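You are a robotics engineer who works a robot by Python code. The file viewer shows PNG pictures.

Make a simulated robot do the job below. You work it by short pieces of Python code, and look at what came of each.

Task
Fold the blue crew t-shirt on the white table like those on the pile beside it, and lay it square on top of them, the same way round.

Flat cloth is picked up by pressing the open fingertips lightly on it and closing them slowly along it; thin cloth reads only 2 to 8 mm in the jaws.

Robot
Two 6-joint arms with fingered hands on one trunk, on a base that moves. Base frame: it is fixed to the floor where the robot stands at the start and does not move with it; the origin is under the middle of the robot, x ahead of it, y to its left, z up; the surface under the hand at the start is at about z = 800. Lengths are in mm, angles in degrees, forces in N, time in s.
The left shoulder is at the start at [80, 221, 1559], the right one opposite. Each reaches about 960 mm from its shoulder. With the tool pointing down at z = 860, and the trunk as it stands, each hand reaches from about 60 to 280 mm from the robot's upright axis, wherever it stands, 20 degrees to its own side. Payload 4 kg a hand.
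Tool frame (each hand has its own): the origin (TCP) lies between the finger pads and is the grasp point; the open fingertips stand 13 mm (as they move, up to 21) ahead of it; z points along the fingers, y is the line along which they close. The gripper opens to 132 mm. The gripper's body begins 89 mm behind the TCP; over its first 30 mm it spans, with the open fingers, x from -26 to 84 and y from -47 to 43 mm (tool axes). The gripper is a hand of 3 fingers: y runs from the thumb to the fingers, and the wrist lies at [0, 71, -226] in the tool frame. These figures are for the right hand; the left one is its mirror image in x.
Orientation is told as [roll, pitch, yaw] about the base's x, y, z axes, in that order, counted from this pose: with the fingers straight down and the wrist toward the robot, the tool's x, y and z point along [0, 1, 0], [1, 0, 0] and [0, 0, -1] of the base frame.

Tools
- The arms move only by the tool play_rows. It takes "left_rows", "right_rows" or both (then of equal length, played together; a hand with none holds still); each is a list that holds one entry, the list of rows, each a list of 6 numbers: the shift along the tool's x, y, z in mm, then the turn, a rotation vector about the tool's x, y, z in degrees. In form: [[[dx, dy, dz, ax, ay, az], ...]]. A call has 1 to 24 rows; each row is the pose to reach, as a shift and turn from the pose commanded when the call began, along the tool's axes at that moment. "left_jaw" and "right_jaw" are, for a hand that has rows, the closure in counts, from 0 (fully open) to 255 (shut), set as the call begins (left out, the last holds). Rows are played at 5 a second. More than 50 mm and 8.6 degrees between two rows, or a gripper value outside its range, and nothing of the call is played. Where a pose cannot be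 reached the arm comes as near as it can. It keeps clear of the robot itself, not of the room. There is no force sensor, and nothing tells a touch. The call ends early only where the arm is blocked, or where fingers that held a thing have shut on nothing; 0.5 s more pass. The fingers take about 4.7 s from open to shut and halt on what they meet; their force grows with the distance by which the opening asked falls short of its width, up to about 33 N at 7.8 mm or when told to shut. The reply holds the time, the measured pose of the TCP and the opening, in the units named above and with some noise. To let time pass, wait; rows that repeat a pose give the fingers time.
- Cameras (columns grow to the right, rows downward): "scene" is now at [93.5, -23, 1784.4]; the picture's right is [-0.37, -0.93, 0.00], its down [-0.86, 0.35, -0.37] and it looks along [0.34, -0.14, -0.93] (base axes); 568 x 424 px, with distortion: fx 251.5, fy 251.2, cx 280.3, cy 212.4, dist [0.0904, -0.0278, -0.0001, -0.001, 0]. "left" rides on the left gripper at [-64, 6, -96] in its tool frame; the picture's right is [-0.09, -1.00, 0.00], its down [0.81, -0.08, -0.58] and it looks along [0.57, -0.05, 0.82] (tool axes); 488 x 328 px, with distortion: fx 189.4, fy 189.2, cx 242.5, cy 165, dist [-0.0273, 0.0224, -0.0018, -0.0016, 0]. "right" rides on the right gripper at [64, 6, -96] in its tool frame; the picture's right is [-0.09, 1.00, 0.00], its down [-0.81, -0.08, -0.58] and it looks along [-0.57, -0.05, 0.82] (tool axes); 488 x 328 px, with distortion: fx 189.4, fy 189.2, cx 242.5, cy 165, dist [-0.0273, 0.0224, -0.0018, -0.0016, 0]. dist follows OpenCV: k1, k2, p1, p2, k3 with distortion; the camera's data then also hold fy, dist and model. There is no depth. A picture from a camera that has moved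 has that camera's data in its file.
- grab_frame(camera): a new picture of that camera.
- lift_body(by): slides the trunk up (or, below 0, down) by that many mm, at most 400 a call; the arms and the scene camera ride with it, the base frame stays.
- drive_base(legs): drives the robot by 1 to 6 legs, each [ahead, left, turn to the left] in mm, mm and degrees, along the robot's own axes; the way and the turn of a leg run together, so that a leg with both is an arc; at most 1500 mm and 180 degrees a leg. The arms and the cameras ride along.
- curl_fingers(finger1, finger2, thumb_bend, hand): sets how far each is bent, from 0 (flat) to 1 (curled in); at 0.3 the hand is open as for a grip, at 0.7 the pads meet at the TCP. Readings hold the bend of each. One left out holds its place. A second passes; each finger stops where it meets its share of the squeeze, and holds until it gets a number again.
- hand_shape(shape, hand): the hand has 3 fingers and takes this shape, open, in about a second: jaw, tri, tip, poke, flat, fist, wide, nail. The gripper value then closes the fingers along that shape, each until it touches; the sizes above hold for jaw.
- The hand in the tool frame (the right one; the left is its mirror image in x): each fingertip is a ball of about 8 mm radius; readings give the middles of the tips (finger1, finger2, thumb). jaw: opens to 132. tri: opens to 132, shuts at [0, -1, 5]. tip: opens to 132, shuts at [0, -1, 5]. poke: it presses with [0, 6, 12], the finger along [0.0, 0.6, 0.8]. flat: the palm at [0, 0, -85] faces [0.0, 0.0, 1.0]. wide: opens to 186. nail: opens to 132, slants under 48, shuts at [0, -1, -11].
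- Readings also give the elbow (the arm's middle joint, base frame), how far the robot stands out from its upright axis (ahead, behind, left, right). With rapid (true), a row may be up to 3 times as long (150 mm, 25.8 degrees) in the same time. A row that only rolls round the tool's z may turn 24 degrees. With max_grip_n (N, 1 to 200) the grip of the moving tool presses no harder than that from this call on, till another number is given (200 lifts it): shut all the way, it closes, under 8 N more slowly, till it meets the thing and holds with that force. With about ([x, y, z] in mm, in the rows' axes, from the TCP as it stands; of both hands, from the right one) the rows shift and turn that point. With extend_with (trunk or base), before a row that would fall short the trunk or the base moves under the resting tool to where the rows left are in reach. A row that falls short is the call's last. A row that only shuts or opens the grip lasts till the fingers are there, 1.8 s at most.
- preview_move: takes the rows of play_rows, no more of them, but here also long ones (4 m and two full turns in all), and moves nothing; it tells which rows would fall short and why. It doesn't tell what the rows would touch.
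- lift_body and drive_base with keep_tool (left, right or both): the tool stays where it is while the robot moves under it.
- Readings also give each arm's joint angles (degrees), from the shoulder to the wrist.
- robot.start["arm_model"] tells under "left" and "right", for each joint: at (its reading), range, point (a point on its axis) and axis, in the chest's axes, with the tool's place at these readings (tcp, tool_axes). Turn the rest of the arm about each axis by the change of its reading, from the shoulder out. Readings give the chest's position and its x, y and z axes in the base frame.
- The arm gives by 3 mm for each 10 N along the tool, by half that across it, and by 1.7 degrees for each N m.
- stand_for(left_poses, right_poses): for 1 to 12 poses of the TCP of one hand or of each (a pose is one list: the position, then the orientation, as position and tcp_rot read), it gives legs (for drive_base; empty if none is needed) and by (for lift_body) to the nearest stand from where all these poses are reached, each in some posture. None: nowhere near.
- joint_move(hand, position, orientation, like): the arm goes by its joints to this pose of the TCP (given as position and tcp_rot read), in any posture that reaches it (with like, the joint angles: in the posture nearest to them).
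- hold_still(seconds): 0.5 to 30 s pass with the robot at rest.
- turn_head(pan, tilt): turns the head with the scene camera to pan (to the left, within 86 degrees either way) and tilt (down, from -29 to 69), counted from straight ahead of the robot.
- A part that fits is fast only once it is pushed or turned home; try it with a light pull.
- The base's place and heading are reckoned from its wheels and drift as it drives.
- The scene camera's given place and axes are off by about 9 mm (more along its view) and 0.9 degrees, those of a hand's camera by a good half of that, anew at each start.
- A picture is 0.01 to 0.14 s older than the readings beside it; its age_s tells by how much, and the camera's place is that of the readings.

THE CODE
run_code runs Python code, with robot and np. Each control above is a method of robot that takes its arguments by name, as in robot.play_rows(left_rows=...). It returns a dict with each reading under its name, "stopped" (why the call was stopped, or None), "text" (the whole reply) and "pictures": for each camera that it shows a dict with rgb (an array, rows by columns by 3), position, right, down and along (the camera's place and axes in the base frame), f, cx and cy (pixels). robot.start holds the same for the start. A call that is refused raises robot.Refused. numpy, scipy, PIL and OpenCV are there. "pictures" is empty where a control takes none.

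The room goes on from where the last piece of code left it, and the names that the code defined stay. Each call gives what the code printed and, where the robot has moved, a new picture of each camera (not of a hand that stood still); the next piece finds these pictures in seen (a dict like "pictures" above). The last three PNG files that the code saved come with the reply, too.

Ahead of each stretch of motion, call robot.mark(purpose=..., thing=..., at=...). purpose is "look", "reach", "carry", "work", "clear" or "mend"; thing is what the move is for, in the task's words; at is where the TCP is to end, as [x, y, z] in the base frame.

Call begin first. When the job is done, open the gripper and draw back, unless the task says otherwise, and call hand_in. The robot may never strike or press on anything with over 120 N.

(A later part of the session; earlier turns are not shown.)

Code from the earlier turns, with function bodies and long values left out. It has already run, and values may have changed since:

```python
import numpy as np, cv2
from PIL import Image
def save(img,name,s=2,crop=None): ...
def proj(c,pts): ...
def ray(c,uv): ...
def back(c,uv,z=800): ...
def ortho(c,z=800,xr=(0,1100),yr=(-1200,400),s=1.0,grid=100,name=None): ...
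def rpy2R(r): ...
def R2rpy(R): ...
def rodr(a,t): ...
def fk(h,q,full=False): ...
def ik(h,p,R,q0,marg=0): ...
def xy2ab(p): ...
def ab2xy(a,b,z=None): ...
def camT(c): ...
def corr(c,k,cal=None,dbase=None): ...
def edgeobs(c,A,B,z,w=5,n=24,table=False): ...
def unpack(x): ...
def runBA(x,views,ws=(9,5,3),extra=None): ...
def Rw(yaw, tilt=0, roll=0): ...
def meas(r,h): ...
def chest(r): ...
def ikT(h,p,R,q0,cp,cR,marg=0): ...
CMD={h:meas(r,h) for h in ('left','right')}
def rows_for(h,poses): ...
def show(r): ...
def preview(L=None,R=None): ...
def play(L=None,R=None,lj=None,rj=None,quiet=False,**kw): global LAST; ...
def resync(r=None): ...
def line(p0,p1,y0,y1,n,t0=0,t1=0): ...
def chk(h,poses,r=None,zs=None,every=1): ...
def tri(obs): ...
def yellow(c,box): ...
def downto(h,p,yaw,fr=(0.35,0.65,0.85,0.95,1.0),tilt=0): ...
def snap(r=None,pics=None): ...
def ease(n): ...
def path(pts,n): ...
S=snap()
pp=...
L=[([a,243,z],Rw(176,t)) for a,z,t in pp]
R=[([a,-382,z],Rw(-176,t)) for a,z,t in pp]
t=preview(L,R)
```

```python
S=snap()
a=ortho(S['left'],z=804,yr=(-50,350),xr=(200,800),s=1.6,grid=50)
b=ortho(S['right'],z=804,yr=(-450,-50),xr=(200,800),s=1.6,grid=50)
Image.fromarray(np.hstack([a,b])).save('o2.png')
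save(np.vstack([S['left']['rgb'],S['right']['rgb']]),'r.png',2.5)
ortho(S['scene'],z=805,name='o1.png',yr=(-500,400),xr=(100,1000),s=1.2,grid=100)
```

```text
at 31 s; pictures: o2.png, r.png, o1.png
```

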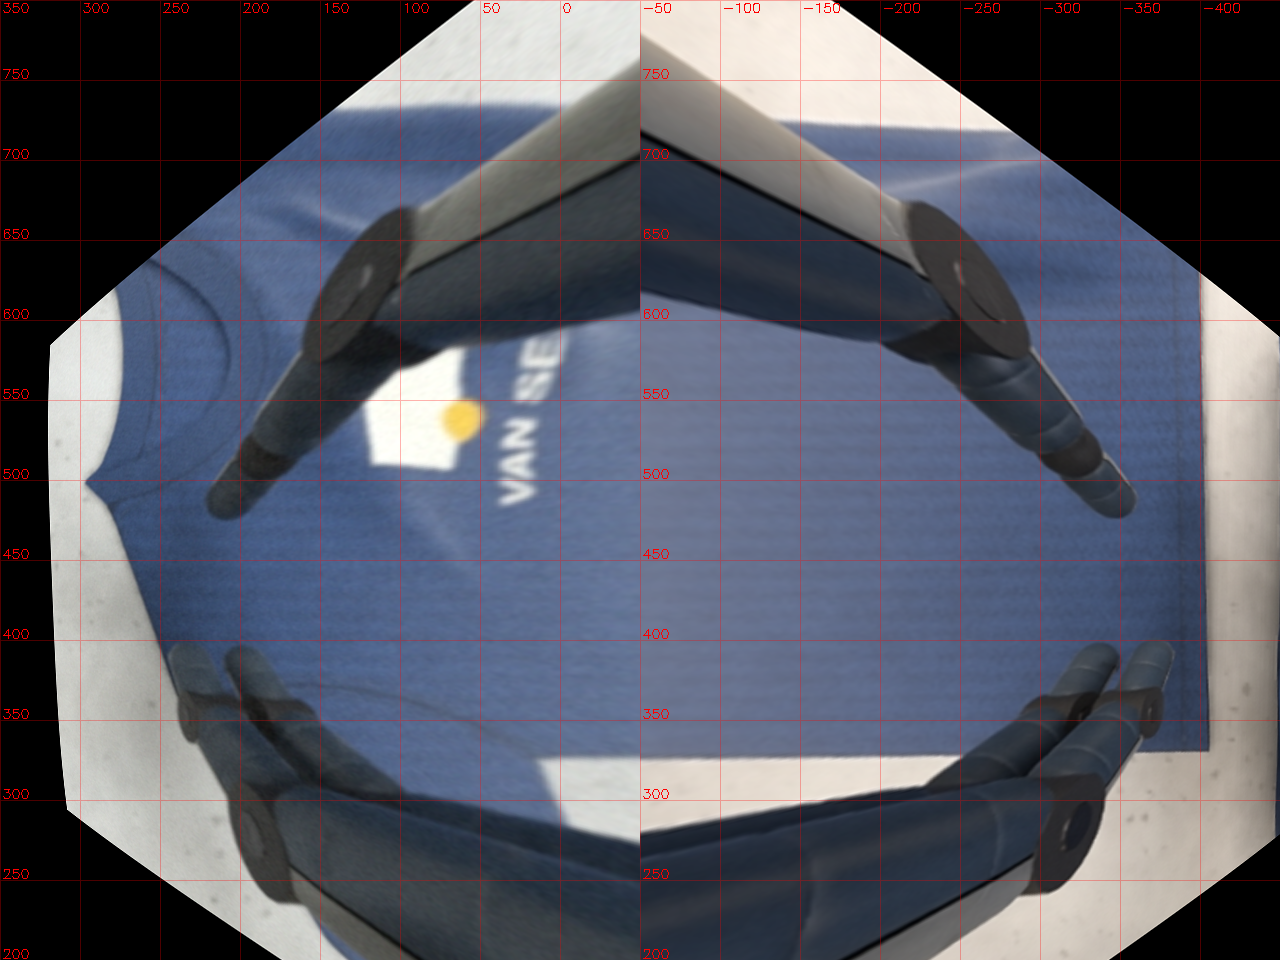

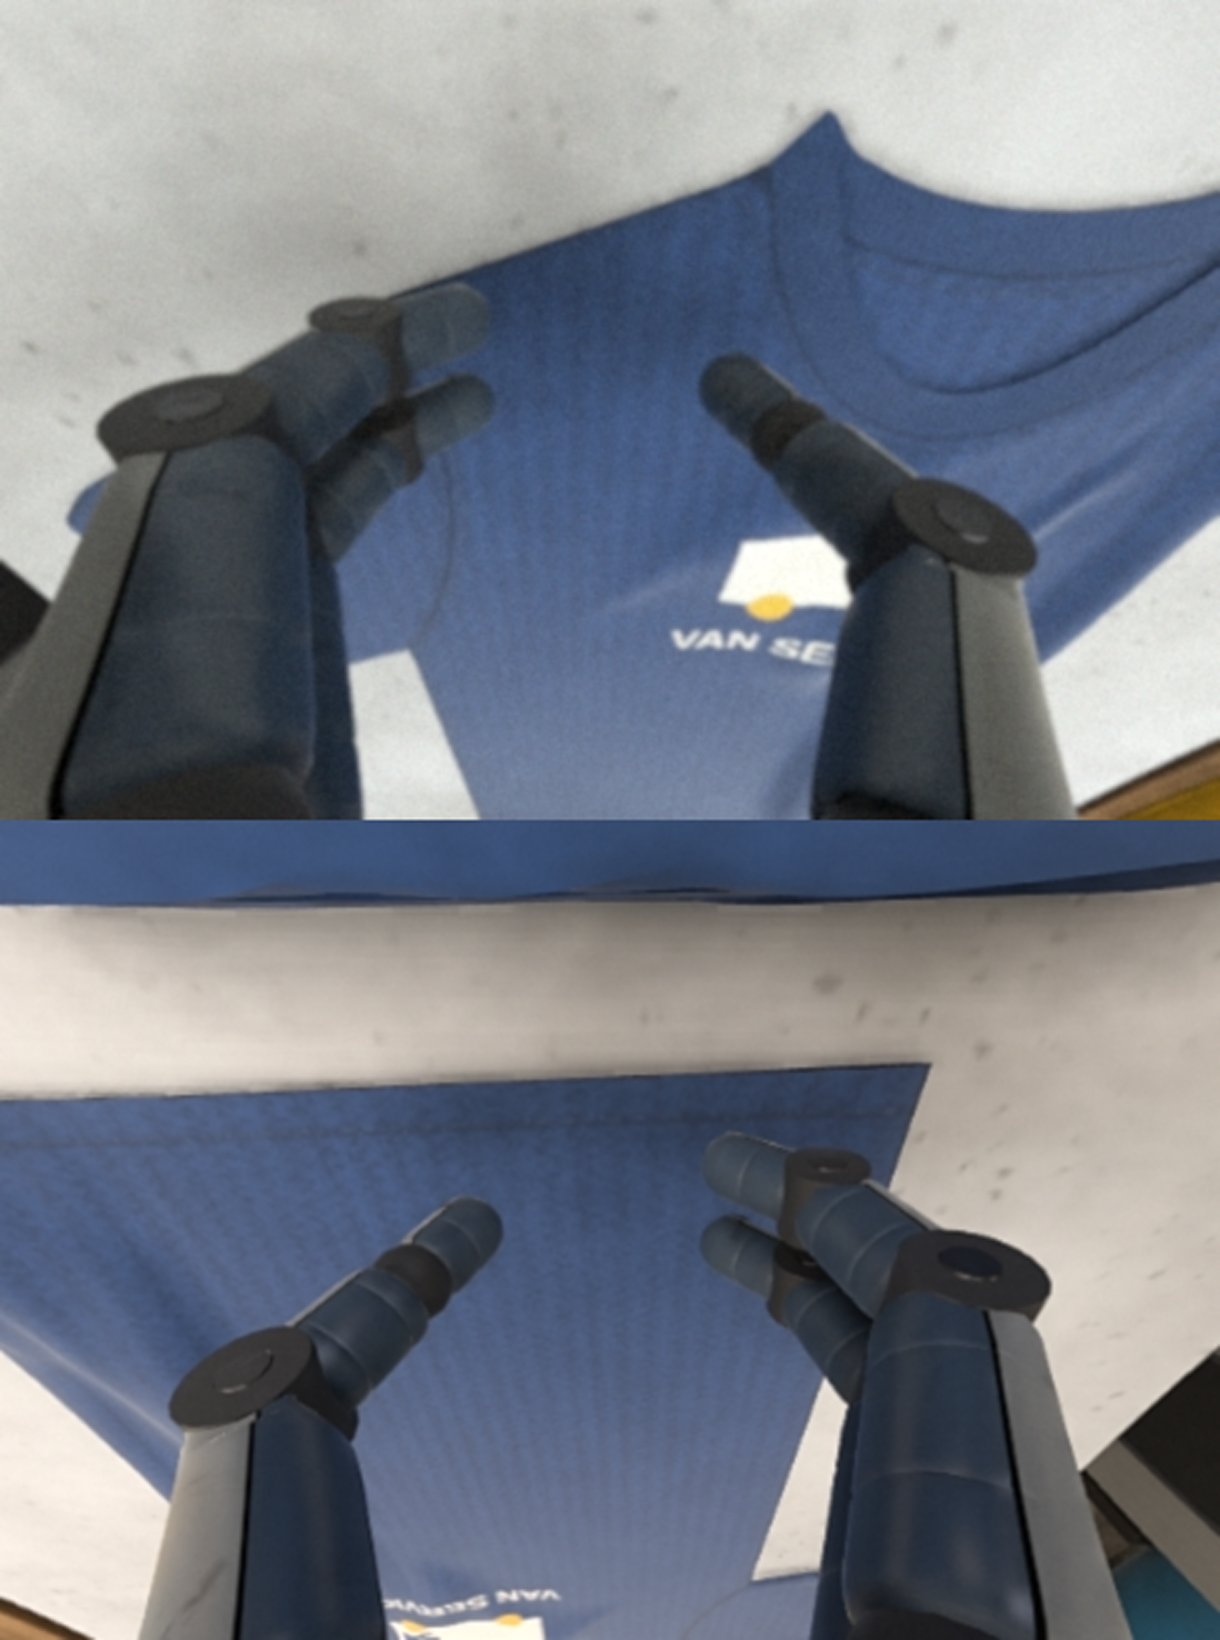

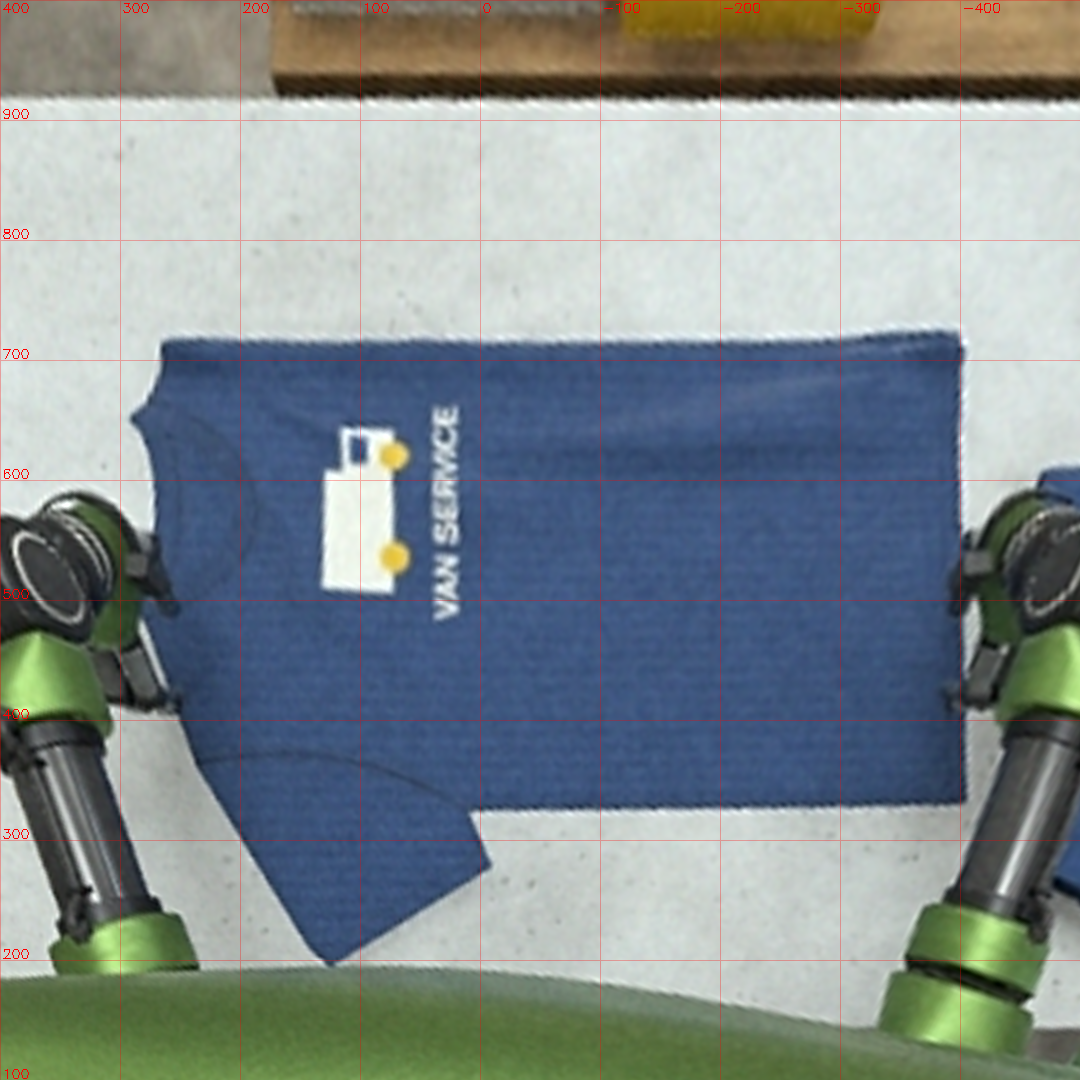

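```python
robot.mark(purpose="reach",thing="blue crew t-shirt",at=ab2xy(439,-379,813).round().tolist())
r=play(downto('left',[435,234,813.5],178),downto('right',[439,-379,813.5],-178))
ok=all(1.0<meas(r,h)[0][2]-813.5<6 for h in ('left','right'))
print(ok)
if ok: r=play([CMD['left']]*2,[CMD['right']]*2,lj=255,rj=255)
```

```text
left [435.4 234.  815.9] [ -0.2   0.2 178.3] err [ 0.4 -0.   2.4] w 50.9 tips [[-12.3, 32.6, 5.2], [12.3, 33.0, 5.2], [-1.0, -34.1, 3.4]] q [15.6, -12.5, 0.0, 100.0, 14.5, -49.4, 156.9]
right [ 439.4 -380.3  815.8] [   0.3   -0.2 -177.9] err [ 0.4 -1.3  2.3] w 50.6 tips [[12.0, 32.7, 5.4], [-12.9, 33.0, 5.5], [0.3, -32.7, 4.4]] q [18.3, -11.1, 0.0, 98.7, 16.5, -50.8, 153.3]
t 32.5 stopped None chest [-7.0000e-01 -6.5200e+01  1.4688e+03]
True
left [435.5 233.5 815.7] [ -0.2   0.4 178.3] err [ 0.5 -0.5  2.2] w 2.6 tips [[-12.5, 3.0, 5.4], [12.2, 3.6, 4.6], [0.6, -15.1, 3.8]] q [15.6, -12.7, 0.0, 100.1, 14.6, -49.2, 156.9]
right [ 439.7 -380.   815.7] [ 2.000e-01 -1.000e-01 -1.778e+02] err [ 0.7 -1.   2.2] w 0.0 tips [[11.5, 7.4, 5.5], [-12.1, 5.8, 4.8], [0.0, -9.0, 3.1]] q [18.3, -11.1, 0.0, 98.8, 16.7, -50.7, 153.2]
t 35.8 stopped None chest [-5.0000e-01 -6.5300e+01  1.4684e+03]
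at 36 s; pictures: scene, right, left
```

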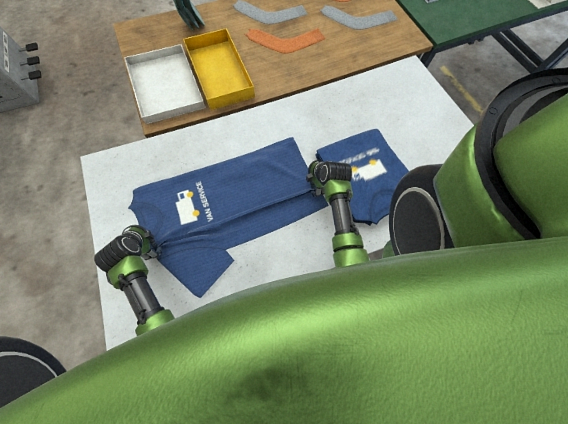

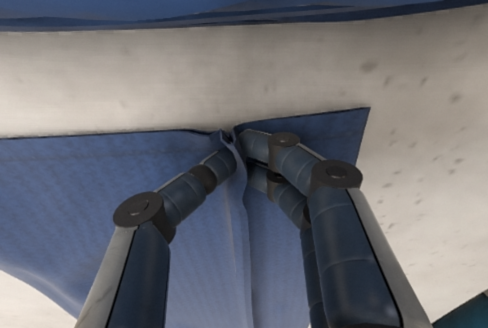

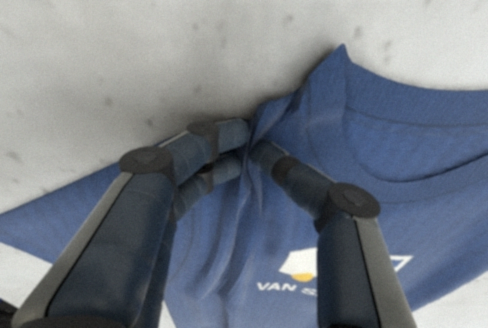

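```python
S=snap()
save(np.vstack([S['left']['rgb'][20:240,100:420],S['right']['rgb'][80:300,90:410]]),'r.png',3)
ortho(S['scene'],z=805,name='o1.png',yr=(-500,400),xr=(100,1000),s=1.2,grid=100)
```

```text
at 36 s; pictures: r.png, o1.png
```

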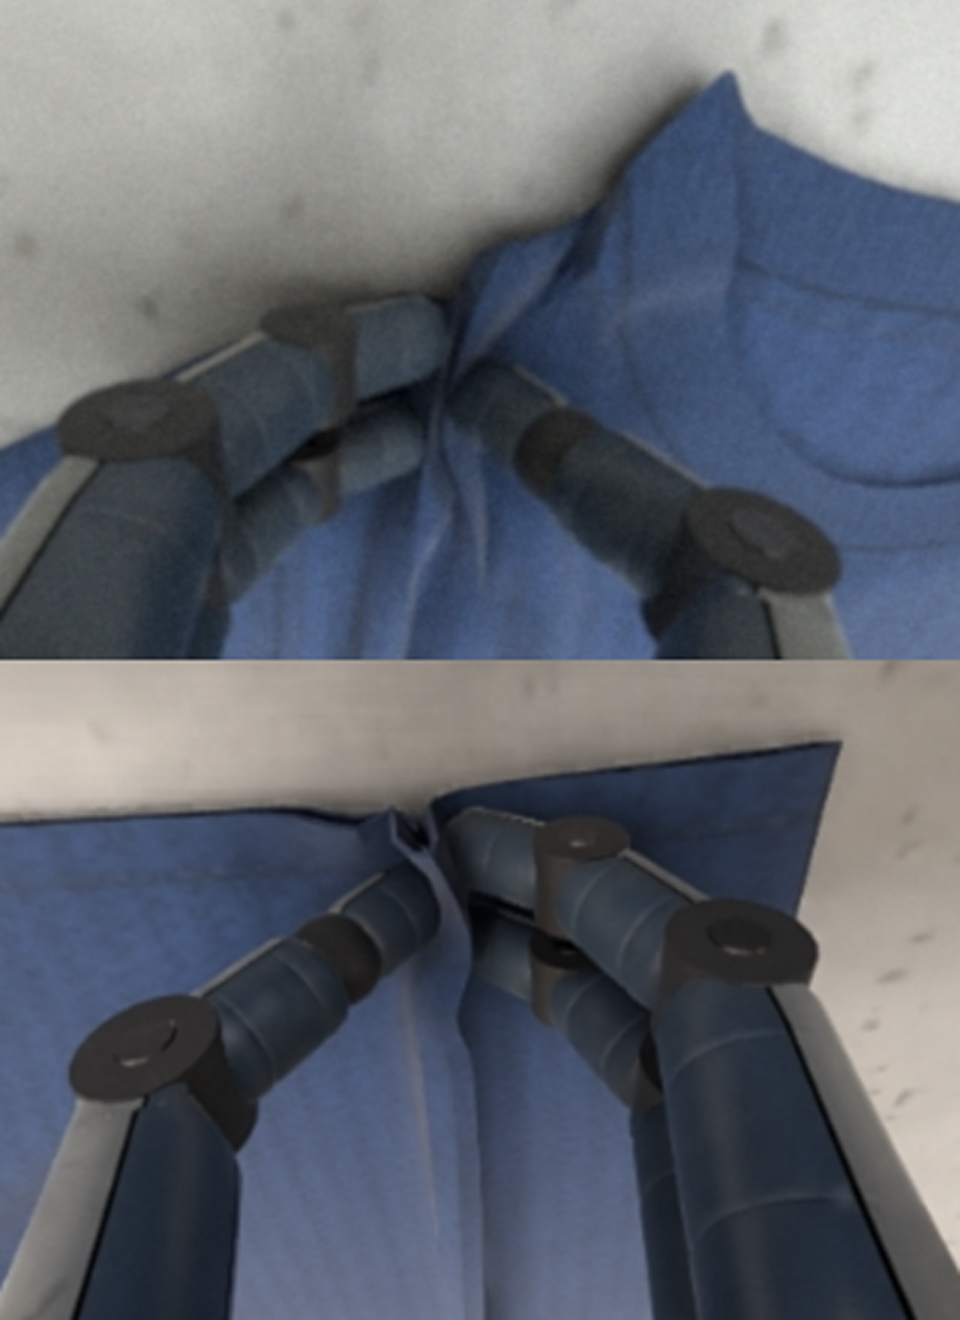

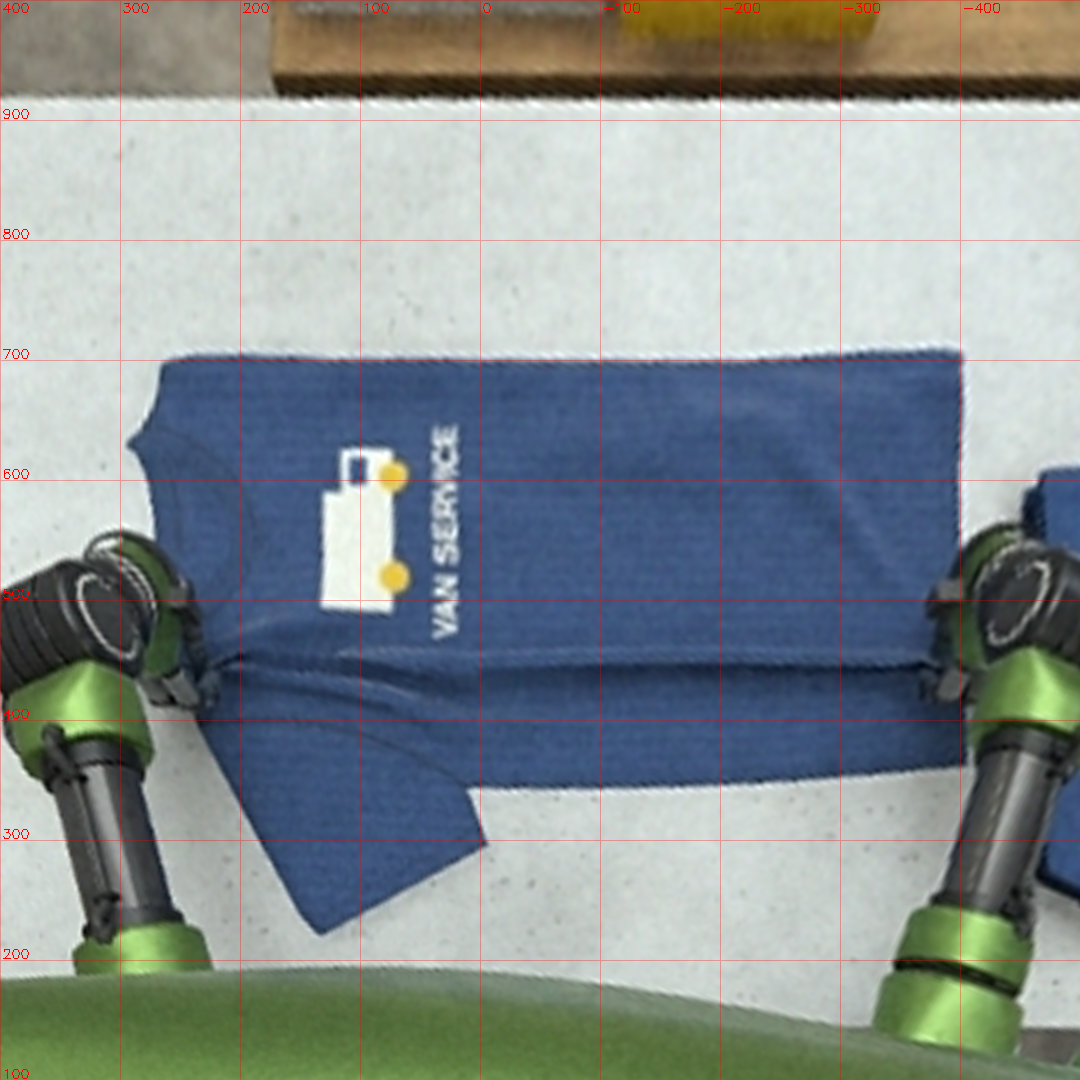

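```python
pp=path([[0,813.5,178],[6,845,178],[72,916,177],[172,1016,175],[250,1075,174]],15)
L=[([435+a,236,z],Rw(y)) for a,z,y in pp];R=[([439+a,-381,z],Rw(-y)) for a,z,y in pp]
t=preview(L,R)
if 'every row is in reach' in t:
    robot.mark(purpose="work",thing="blue crew t-shirt",at=ab2xy(689,-381,1075).round().tolist())
    r=play(L,R)
```

```text
every row is in reach
left fingertips at the last pose, as now bent (base frame): [[722.0, 83.0, 1069.0], [713.0, 60.0, 1070.0], [735.0, 66.0, 1071.0]]
right fingertips at the last pose, as now bent (base frame): [[574.0, -541.0, 1069.0], [579.0, -517.0, 1069.0], [593.0, -531.0, 1070.0]]
left [ 684.7  235.5 1074.9] [  0.    0.2 174.3] err [-0.3 -0.5 -0.1] w 2.6 tips [[-12.5, 3.0, 5.4], [12.2, 3.6, 4.6], [0.6, -15.1, 3.8]] q [9.3, 30.3, 0.0, 89.8, 9.8, -80.8, 166.8]
right [ 690.1 -380.6 1074.1] [ 1.000e-01 -2.000e-01 -1.742e+02] err [ 1.1  0.4 -0.9] w 0.0 tips [[11.5, 7.4, 5.5], [-12.1, 5.8, 4.8], [0.0, -9.0, 3.1]] q [10.7, 31.6, 0.0, 87.5, 10.5, -80.4, 165.4]
t 39.4 stopped None chest [   4.3  -65.3 1468.4]
at 39 s; pictures: scene, right, left
```

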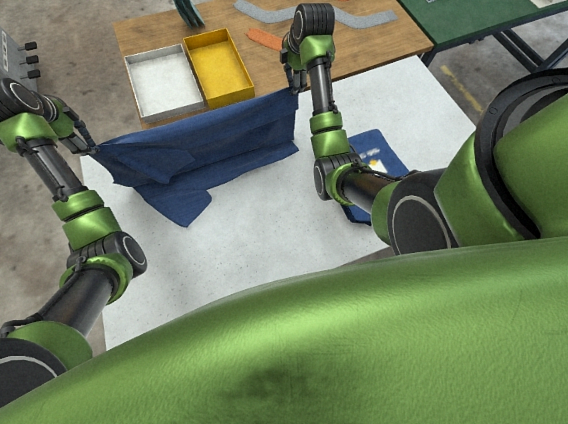

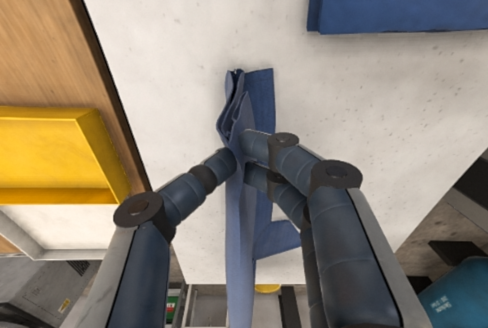

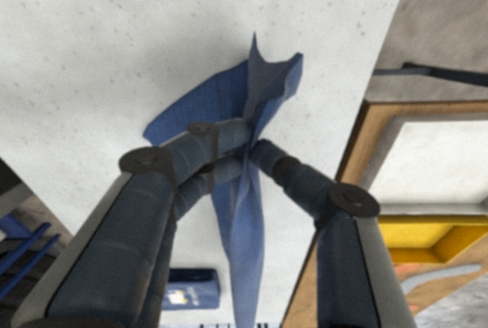

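```python
S=snap()
save(np.hstack([S['left']['rgb'][0:328,120:340],S['right']['rgb'][0:328,130:350]]),'r.png',3.6)
save(S['scene']['rgb'],'s.png',5,crop=(70,60,380,280))
```

```text
at 39 s; pictures: r.png, s.png
```

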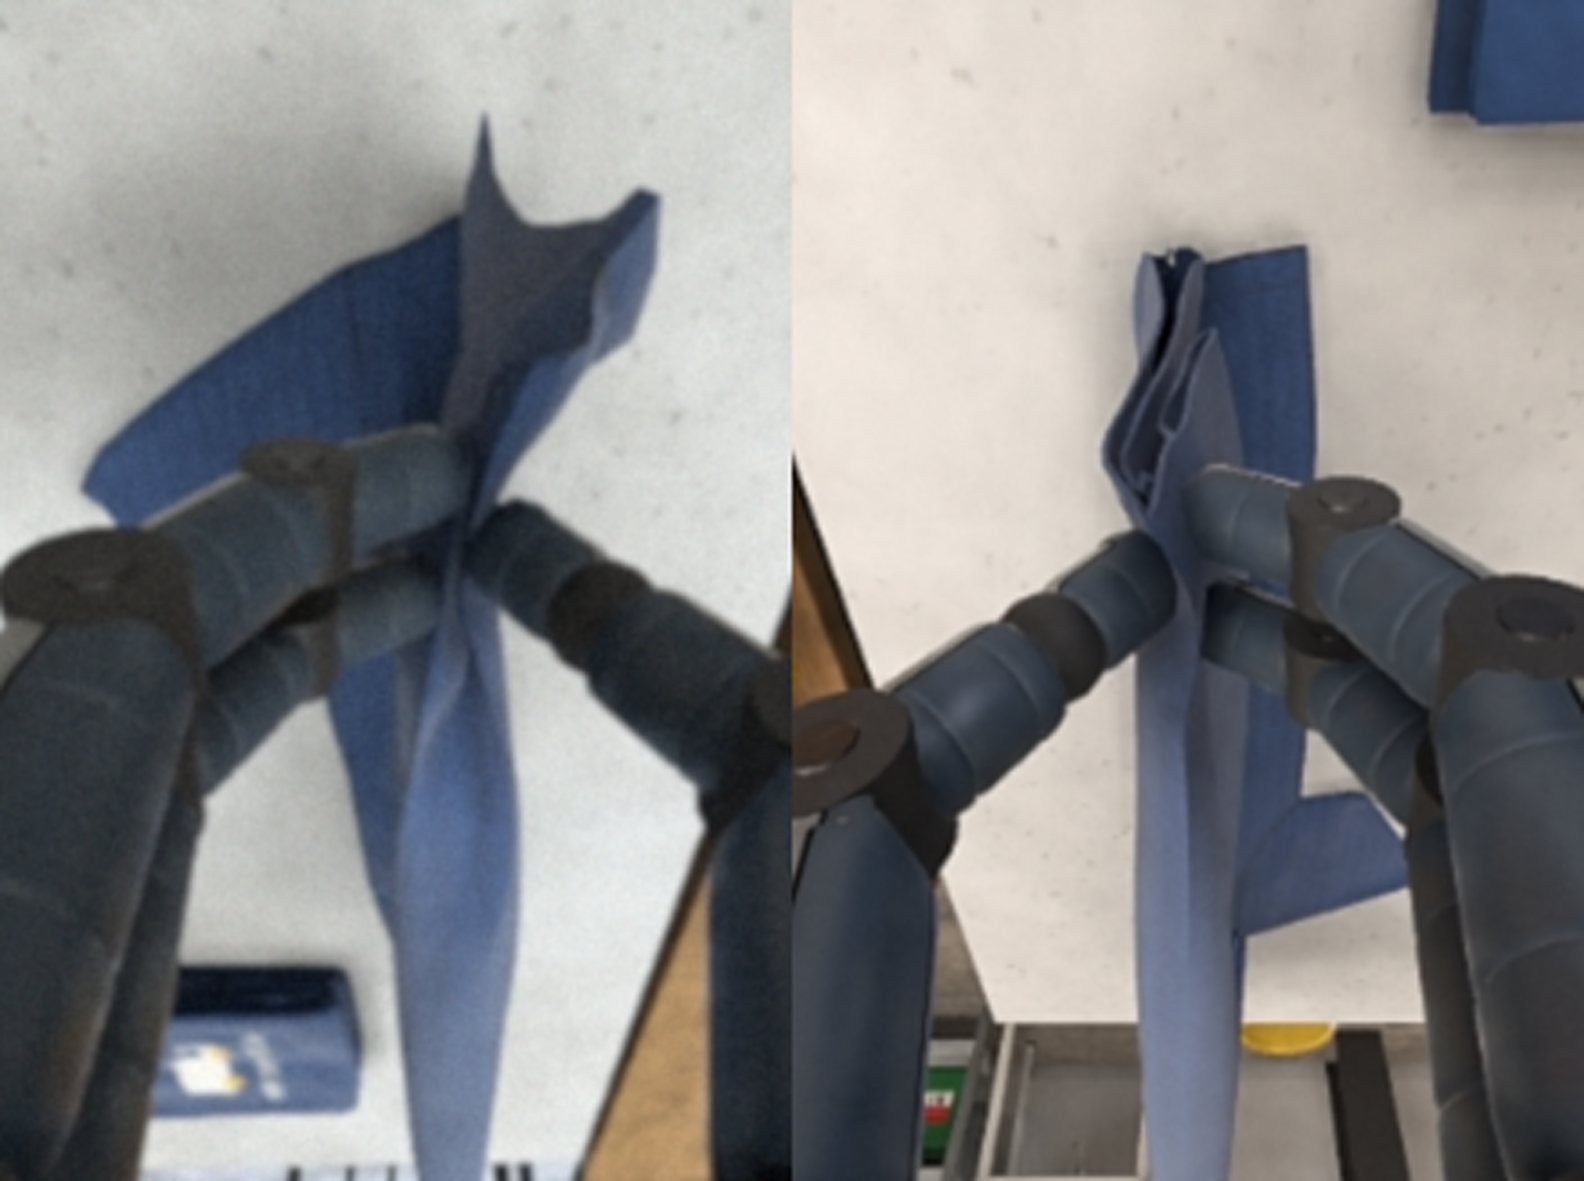

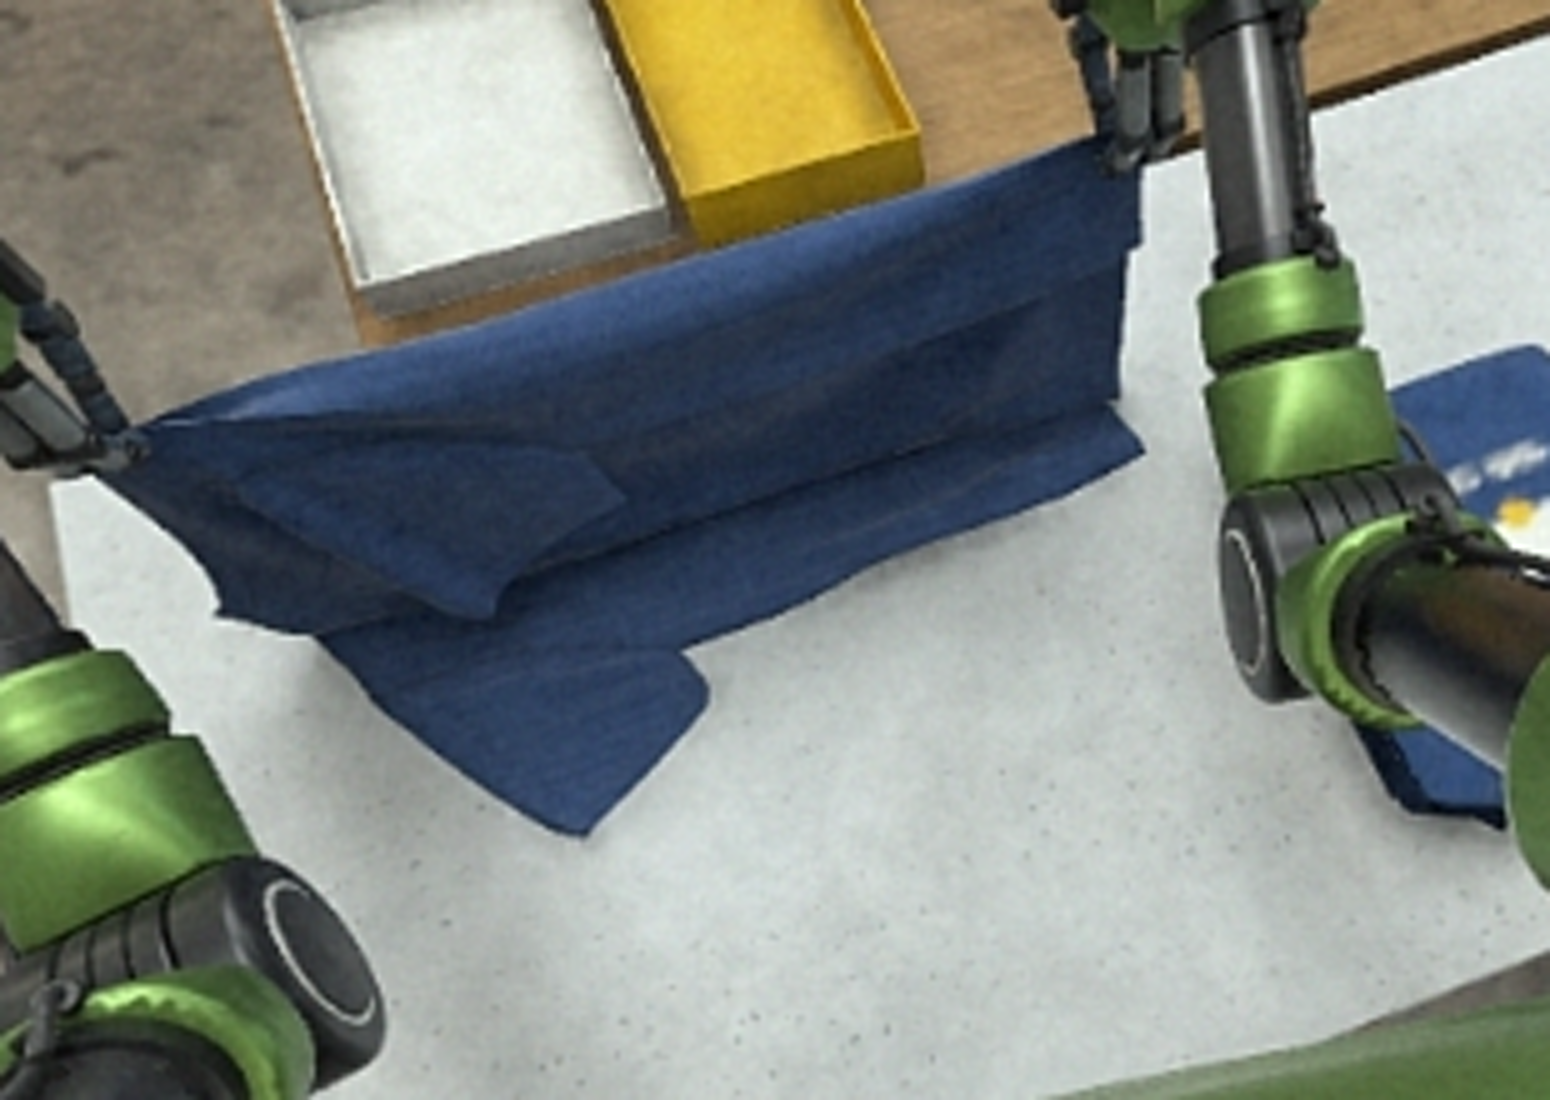

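```python
ortho(S['scene'],z=803,name='o1.png',yr=(-500,400),xr=(400,1100),s=1.5,grid=50)
c=S['scene']
for nm,uv in {'near sleeve tip':(490,617),'near sleeve low':(625,497),'near pit':(590,455),'near hem corner':(1138,243)}.items():
    u=(np.array(uv)+.5)/5-.5+[70,60];d=ray(c,[u])[0]
    print(nm,[ (c['position']+d*(a-c['position'][0])/d[0]).round().tolist() for a in (660,680)])
```

```text
near sleeve tip [[660.0, 129.0, 837.0], [680.0, 137.0, 807.0]]
near sleeve low [[660.0, -2.0, 925.0], [680.0, 2.0, 899.0]]
near pit [[660.0, 5.0, 978.0], [680.0, 8.0, 953.0]]
near hem corner [[660.0, -387.0, 1015.0], [680.0, -398.0, 991.0]]
at 39 s; pictures: o1.png
```

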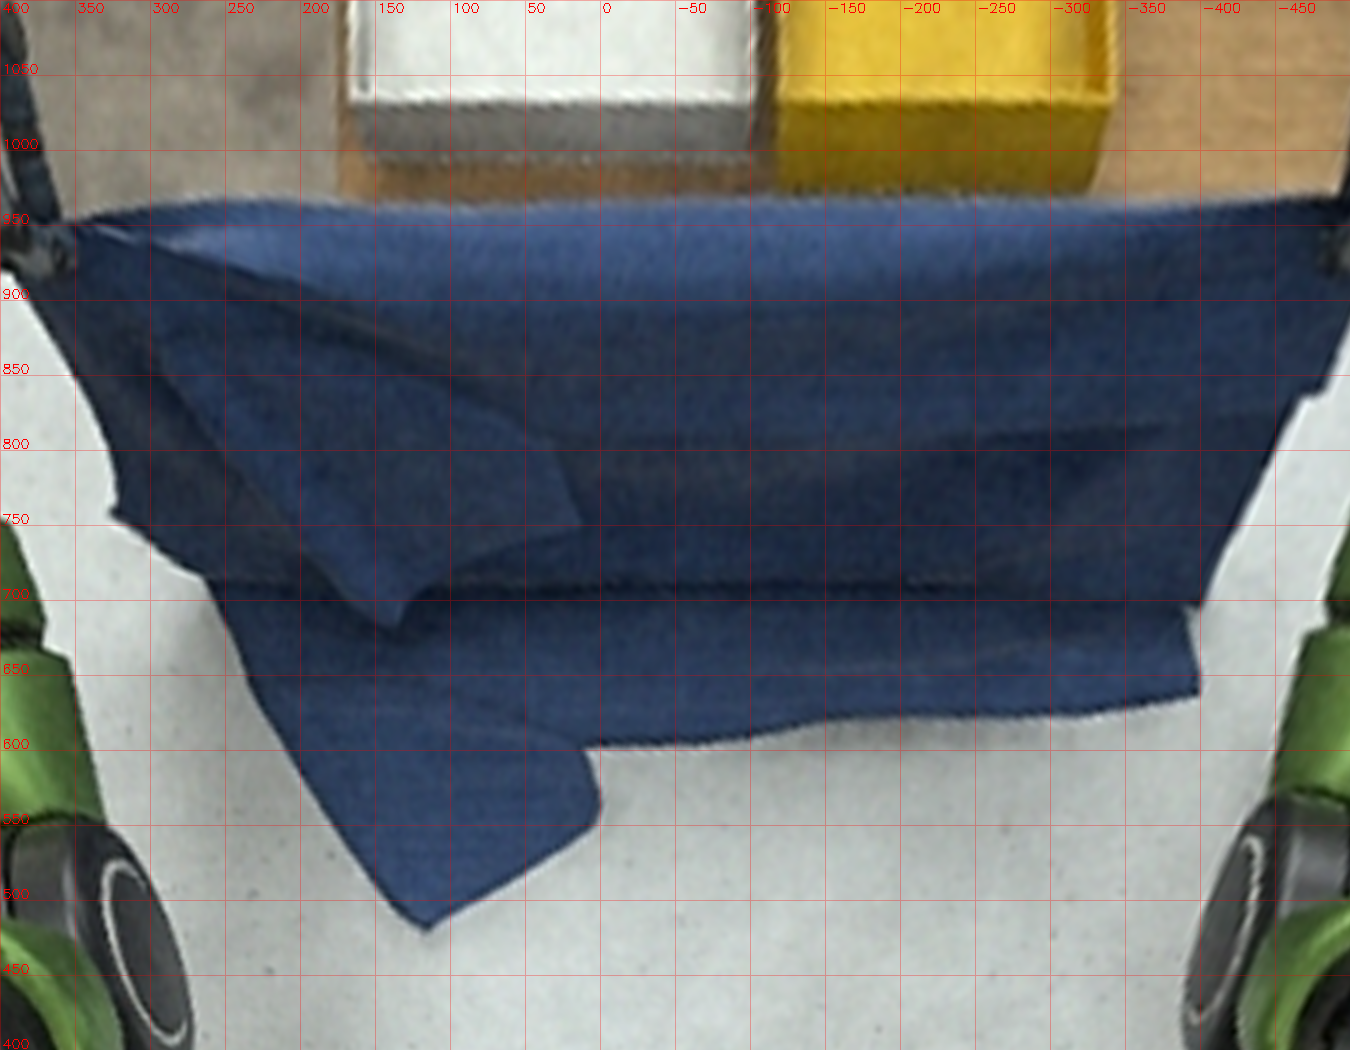

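```python
def avg(cam,n=6):
    ims=[]
    for i in range(n):
        g=robot.grab_frame(camera=cam);c=g['pictures'][cam];ims.append(c['rgb'].astype(float))
    c=dict(c);c['rgb']=np.mean(ims,0).round().astype(np.uint8)
    return corr(camT(c),cam)
def boost(im,g=2.2): return np.clip(255*(im/255.*g)**0.9,0,255).astype(np.uint8)
A={k:avg(k) for k in ('scene','right','left')}
save(boost(A['right']['rgb'],1.7),'r.png',10,crop=(200,55,300,160))
save(boost(A['scene']['rgb']),'s.png',8,crop=(100,80,310,235))
ortho(dict(A['right'],rgb=boost(A['right']['rgb'],1.7)),z=803,name='o2.png',yr=(-450,300),xr=(450,800),s=2,grid=50)
```

```text
at 41 s; pictures: r.png, s.png, o2.png
```

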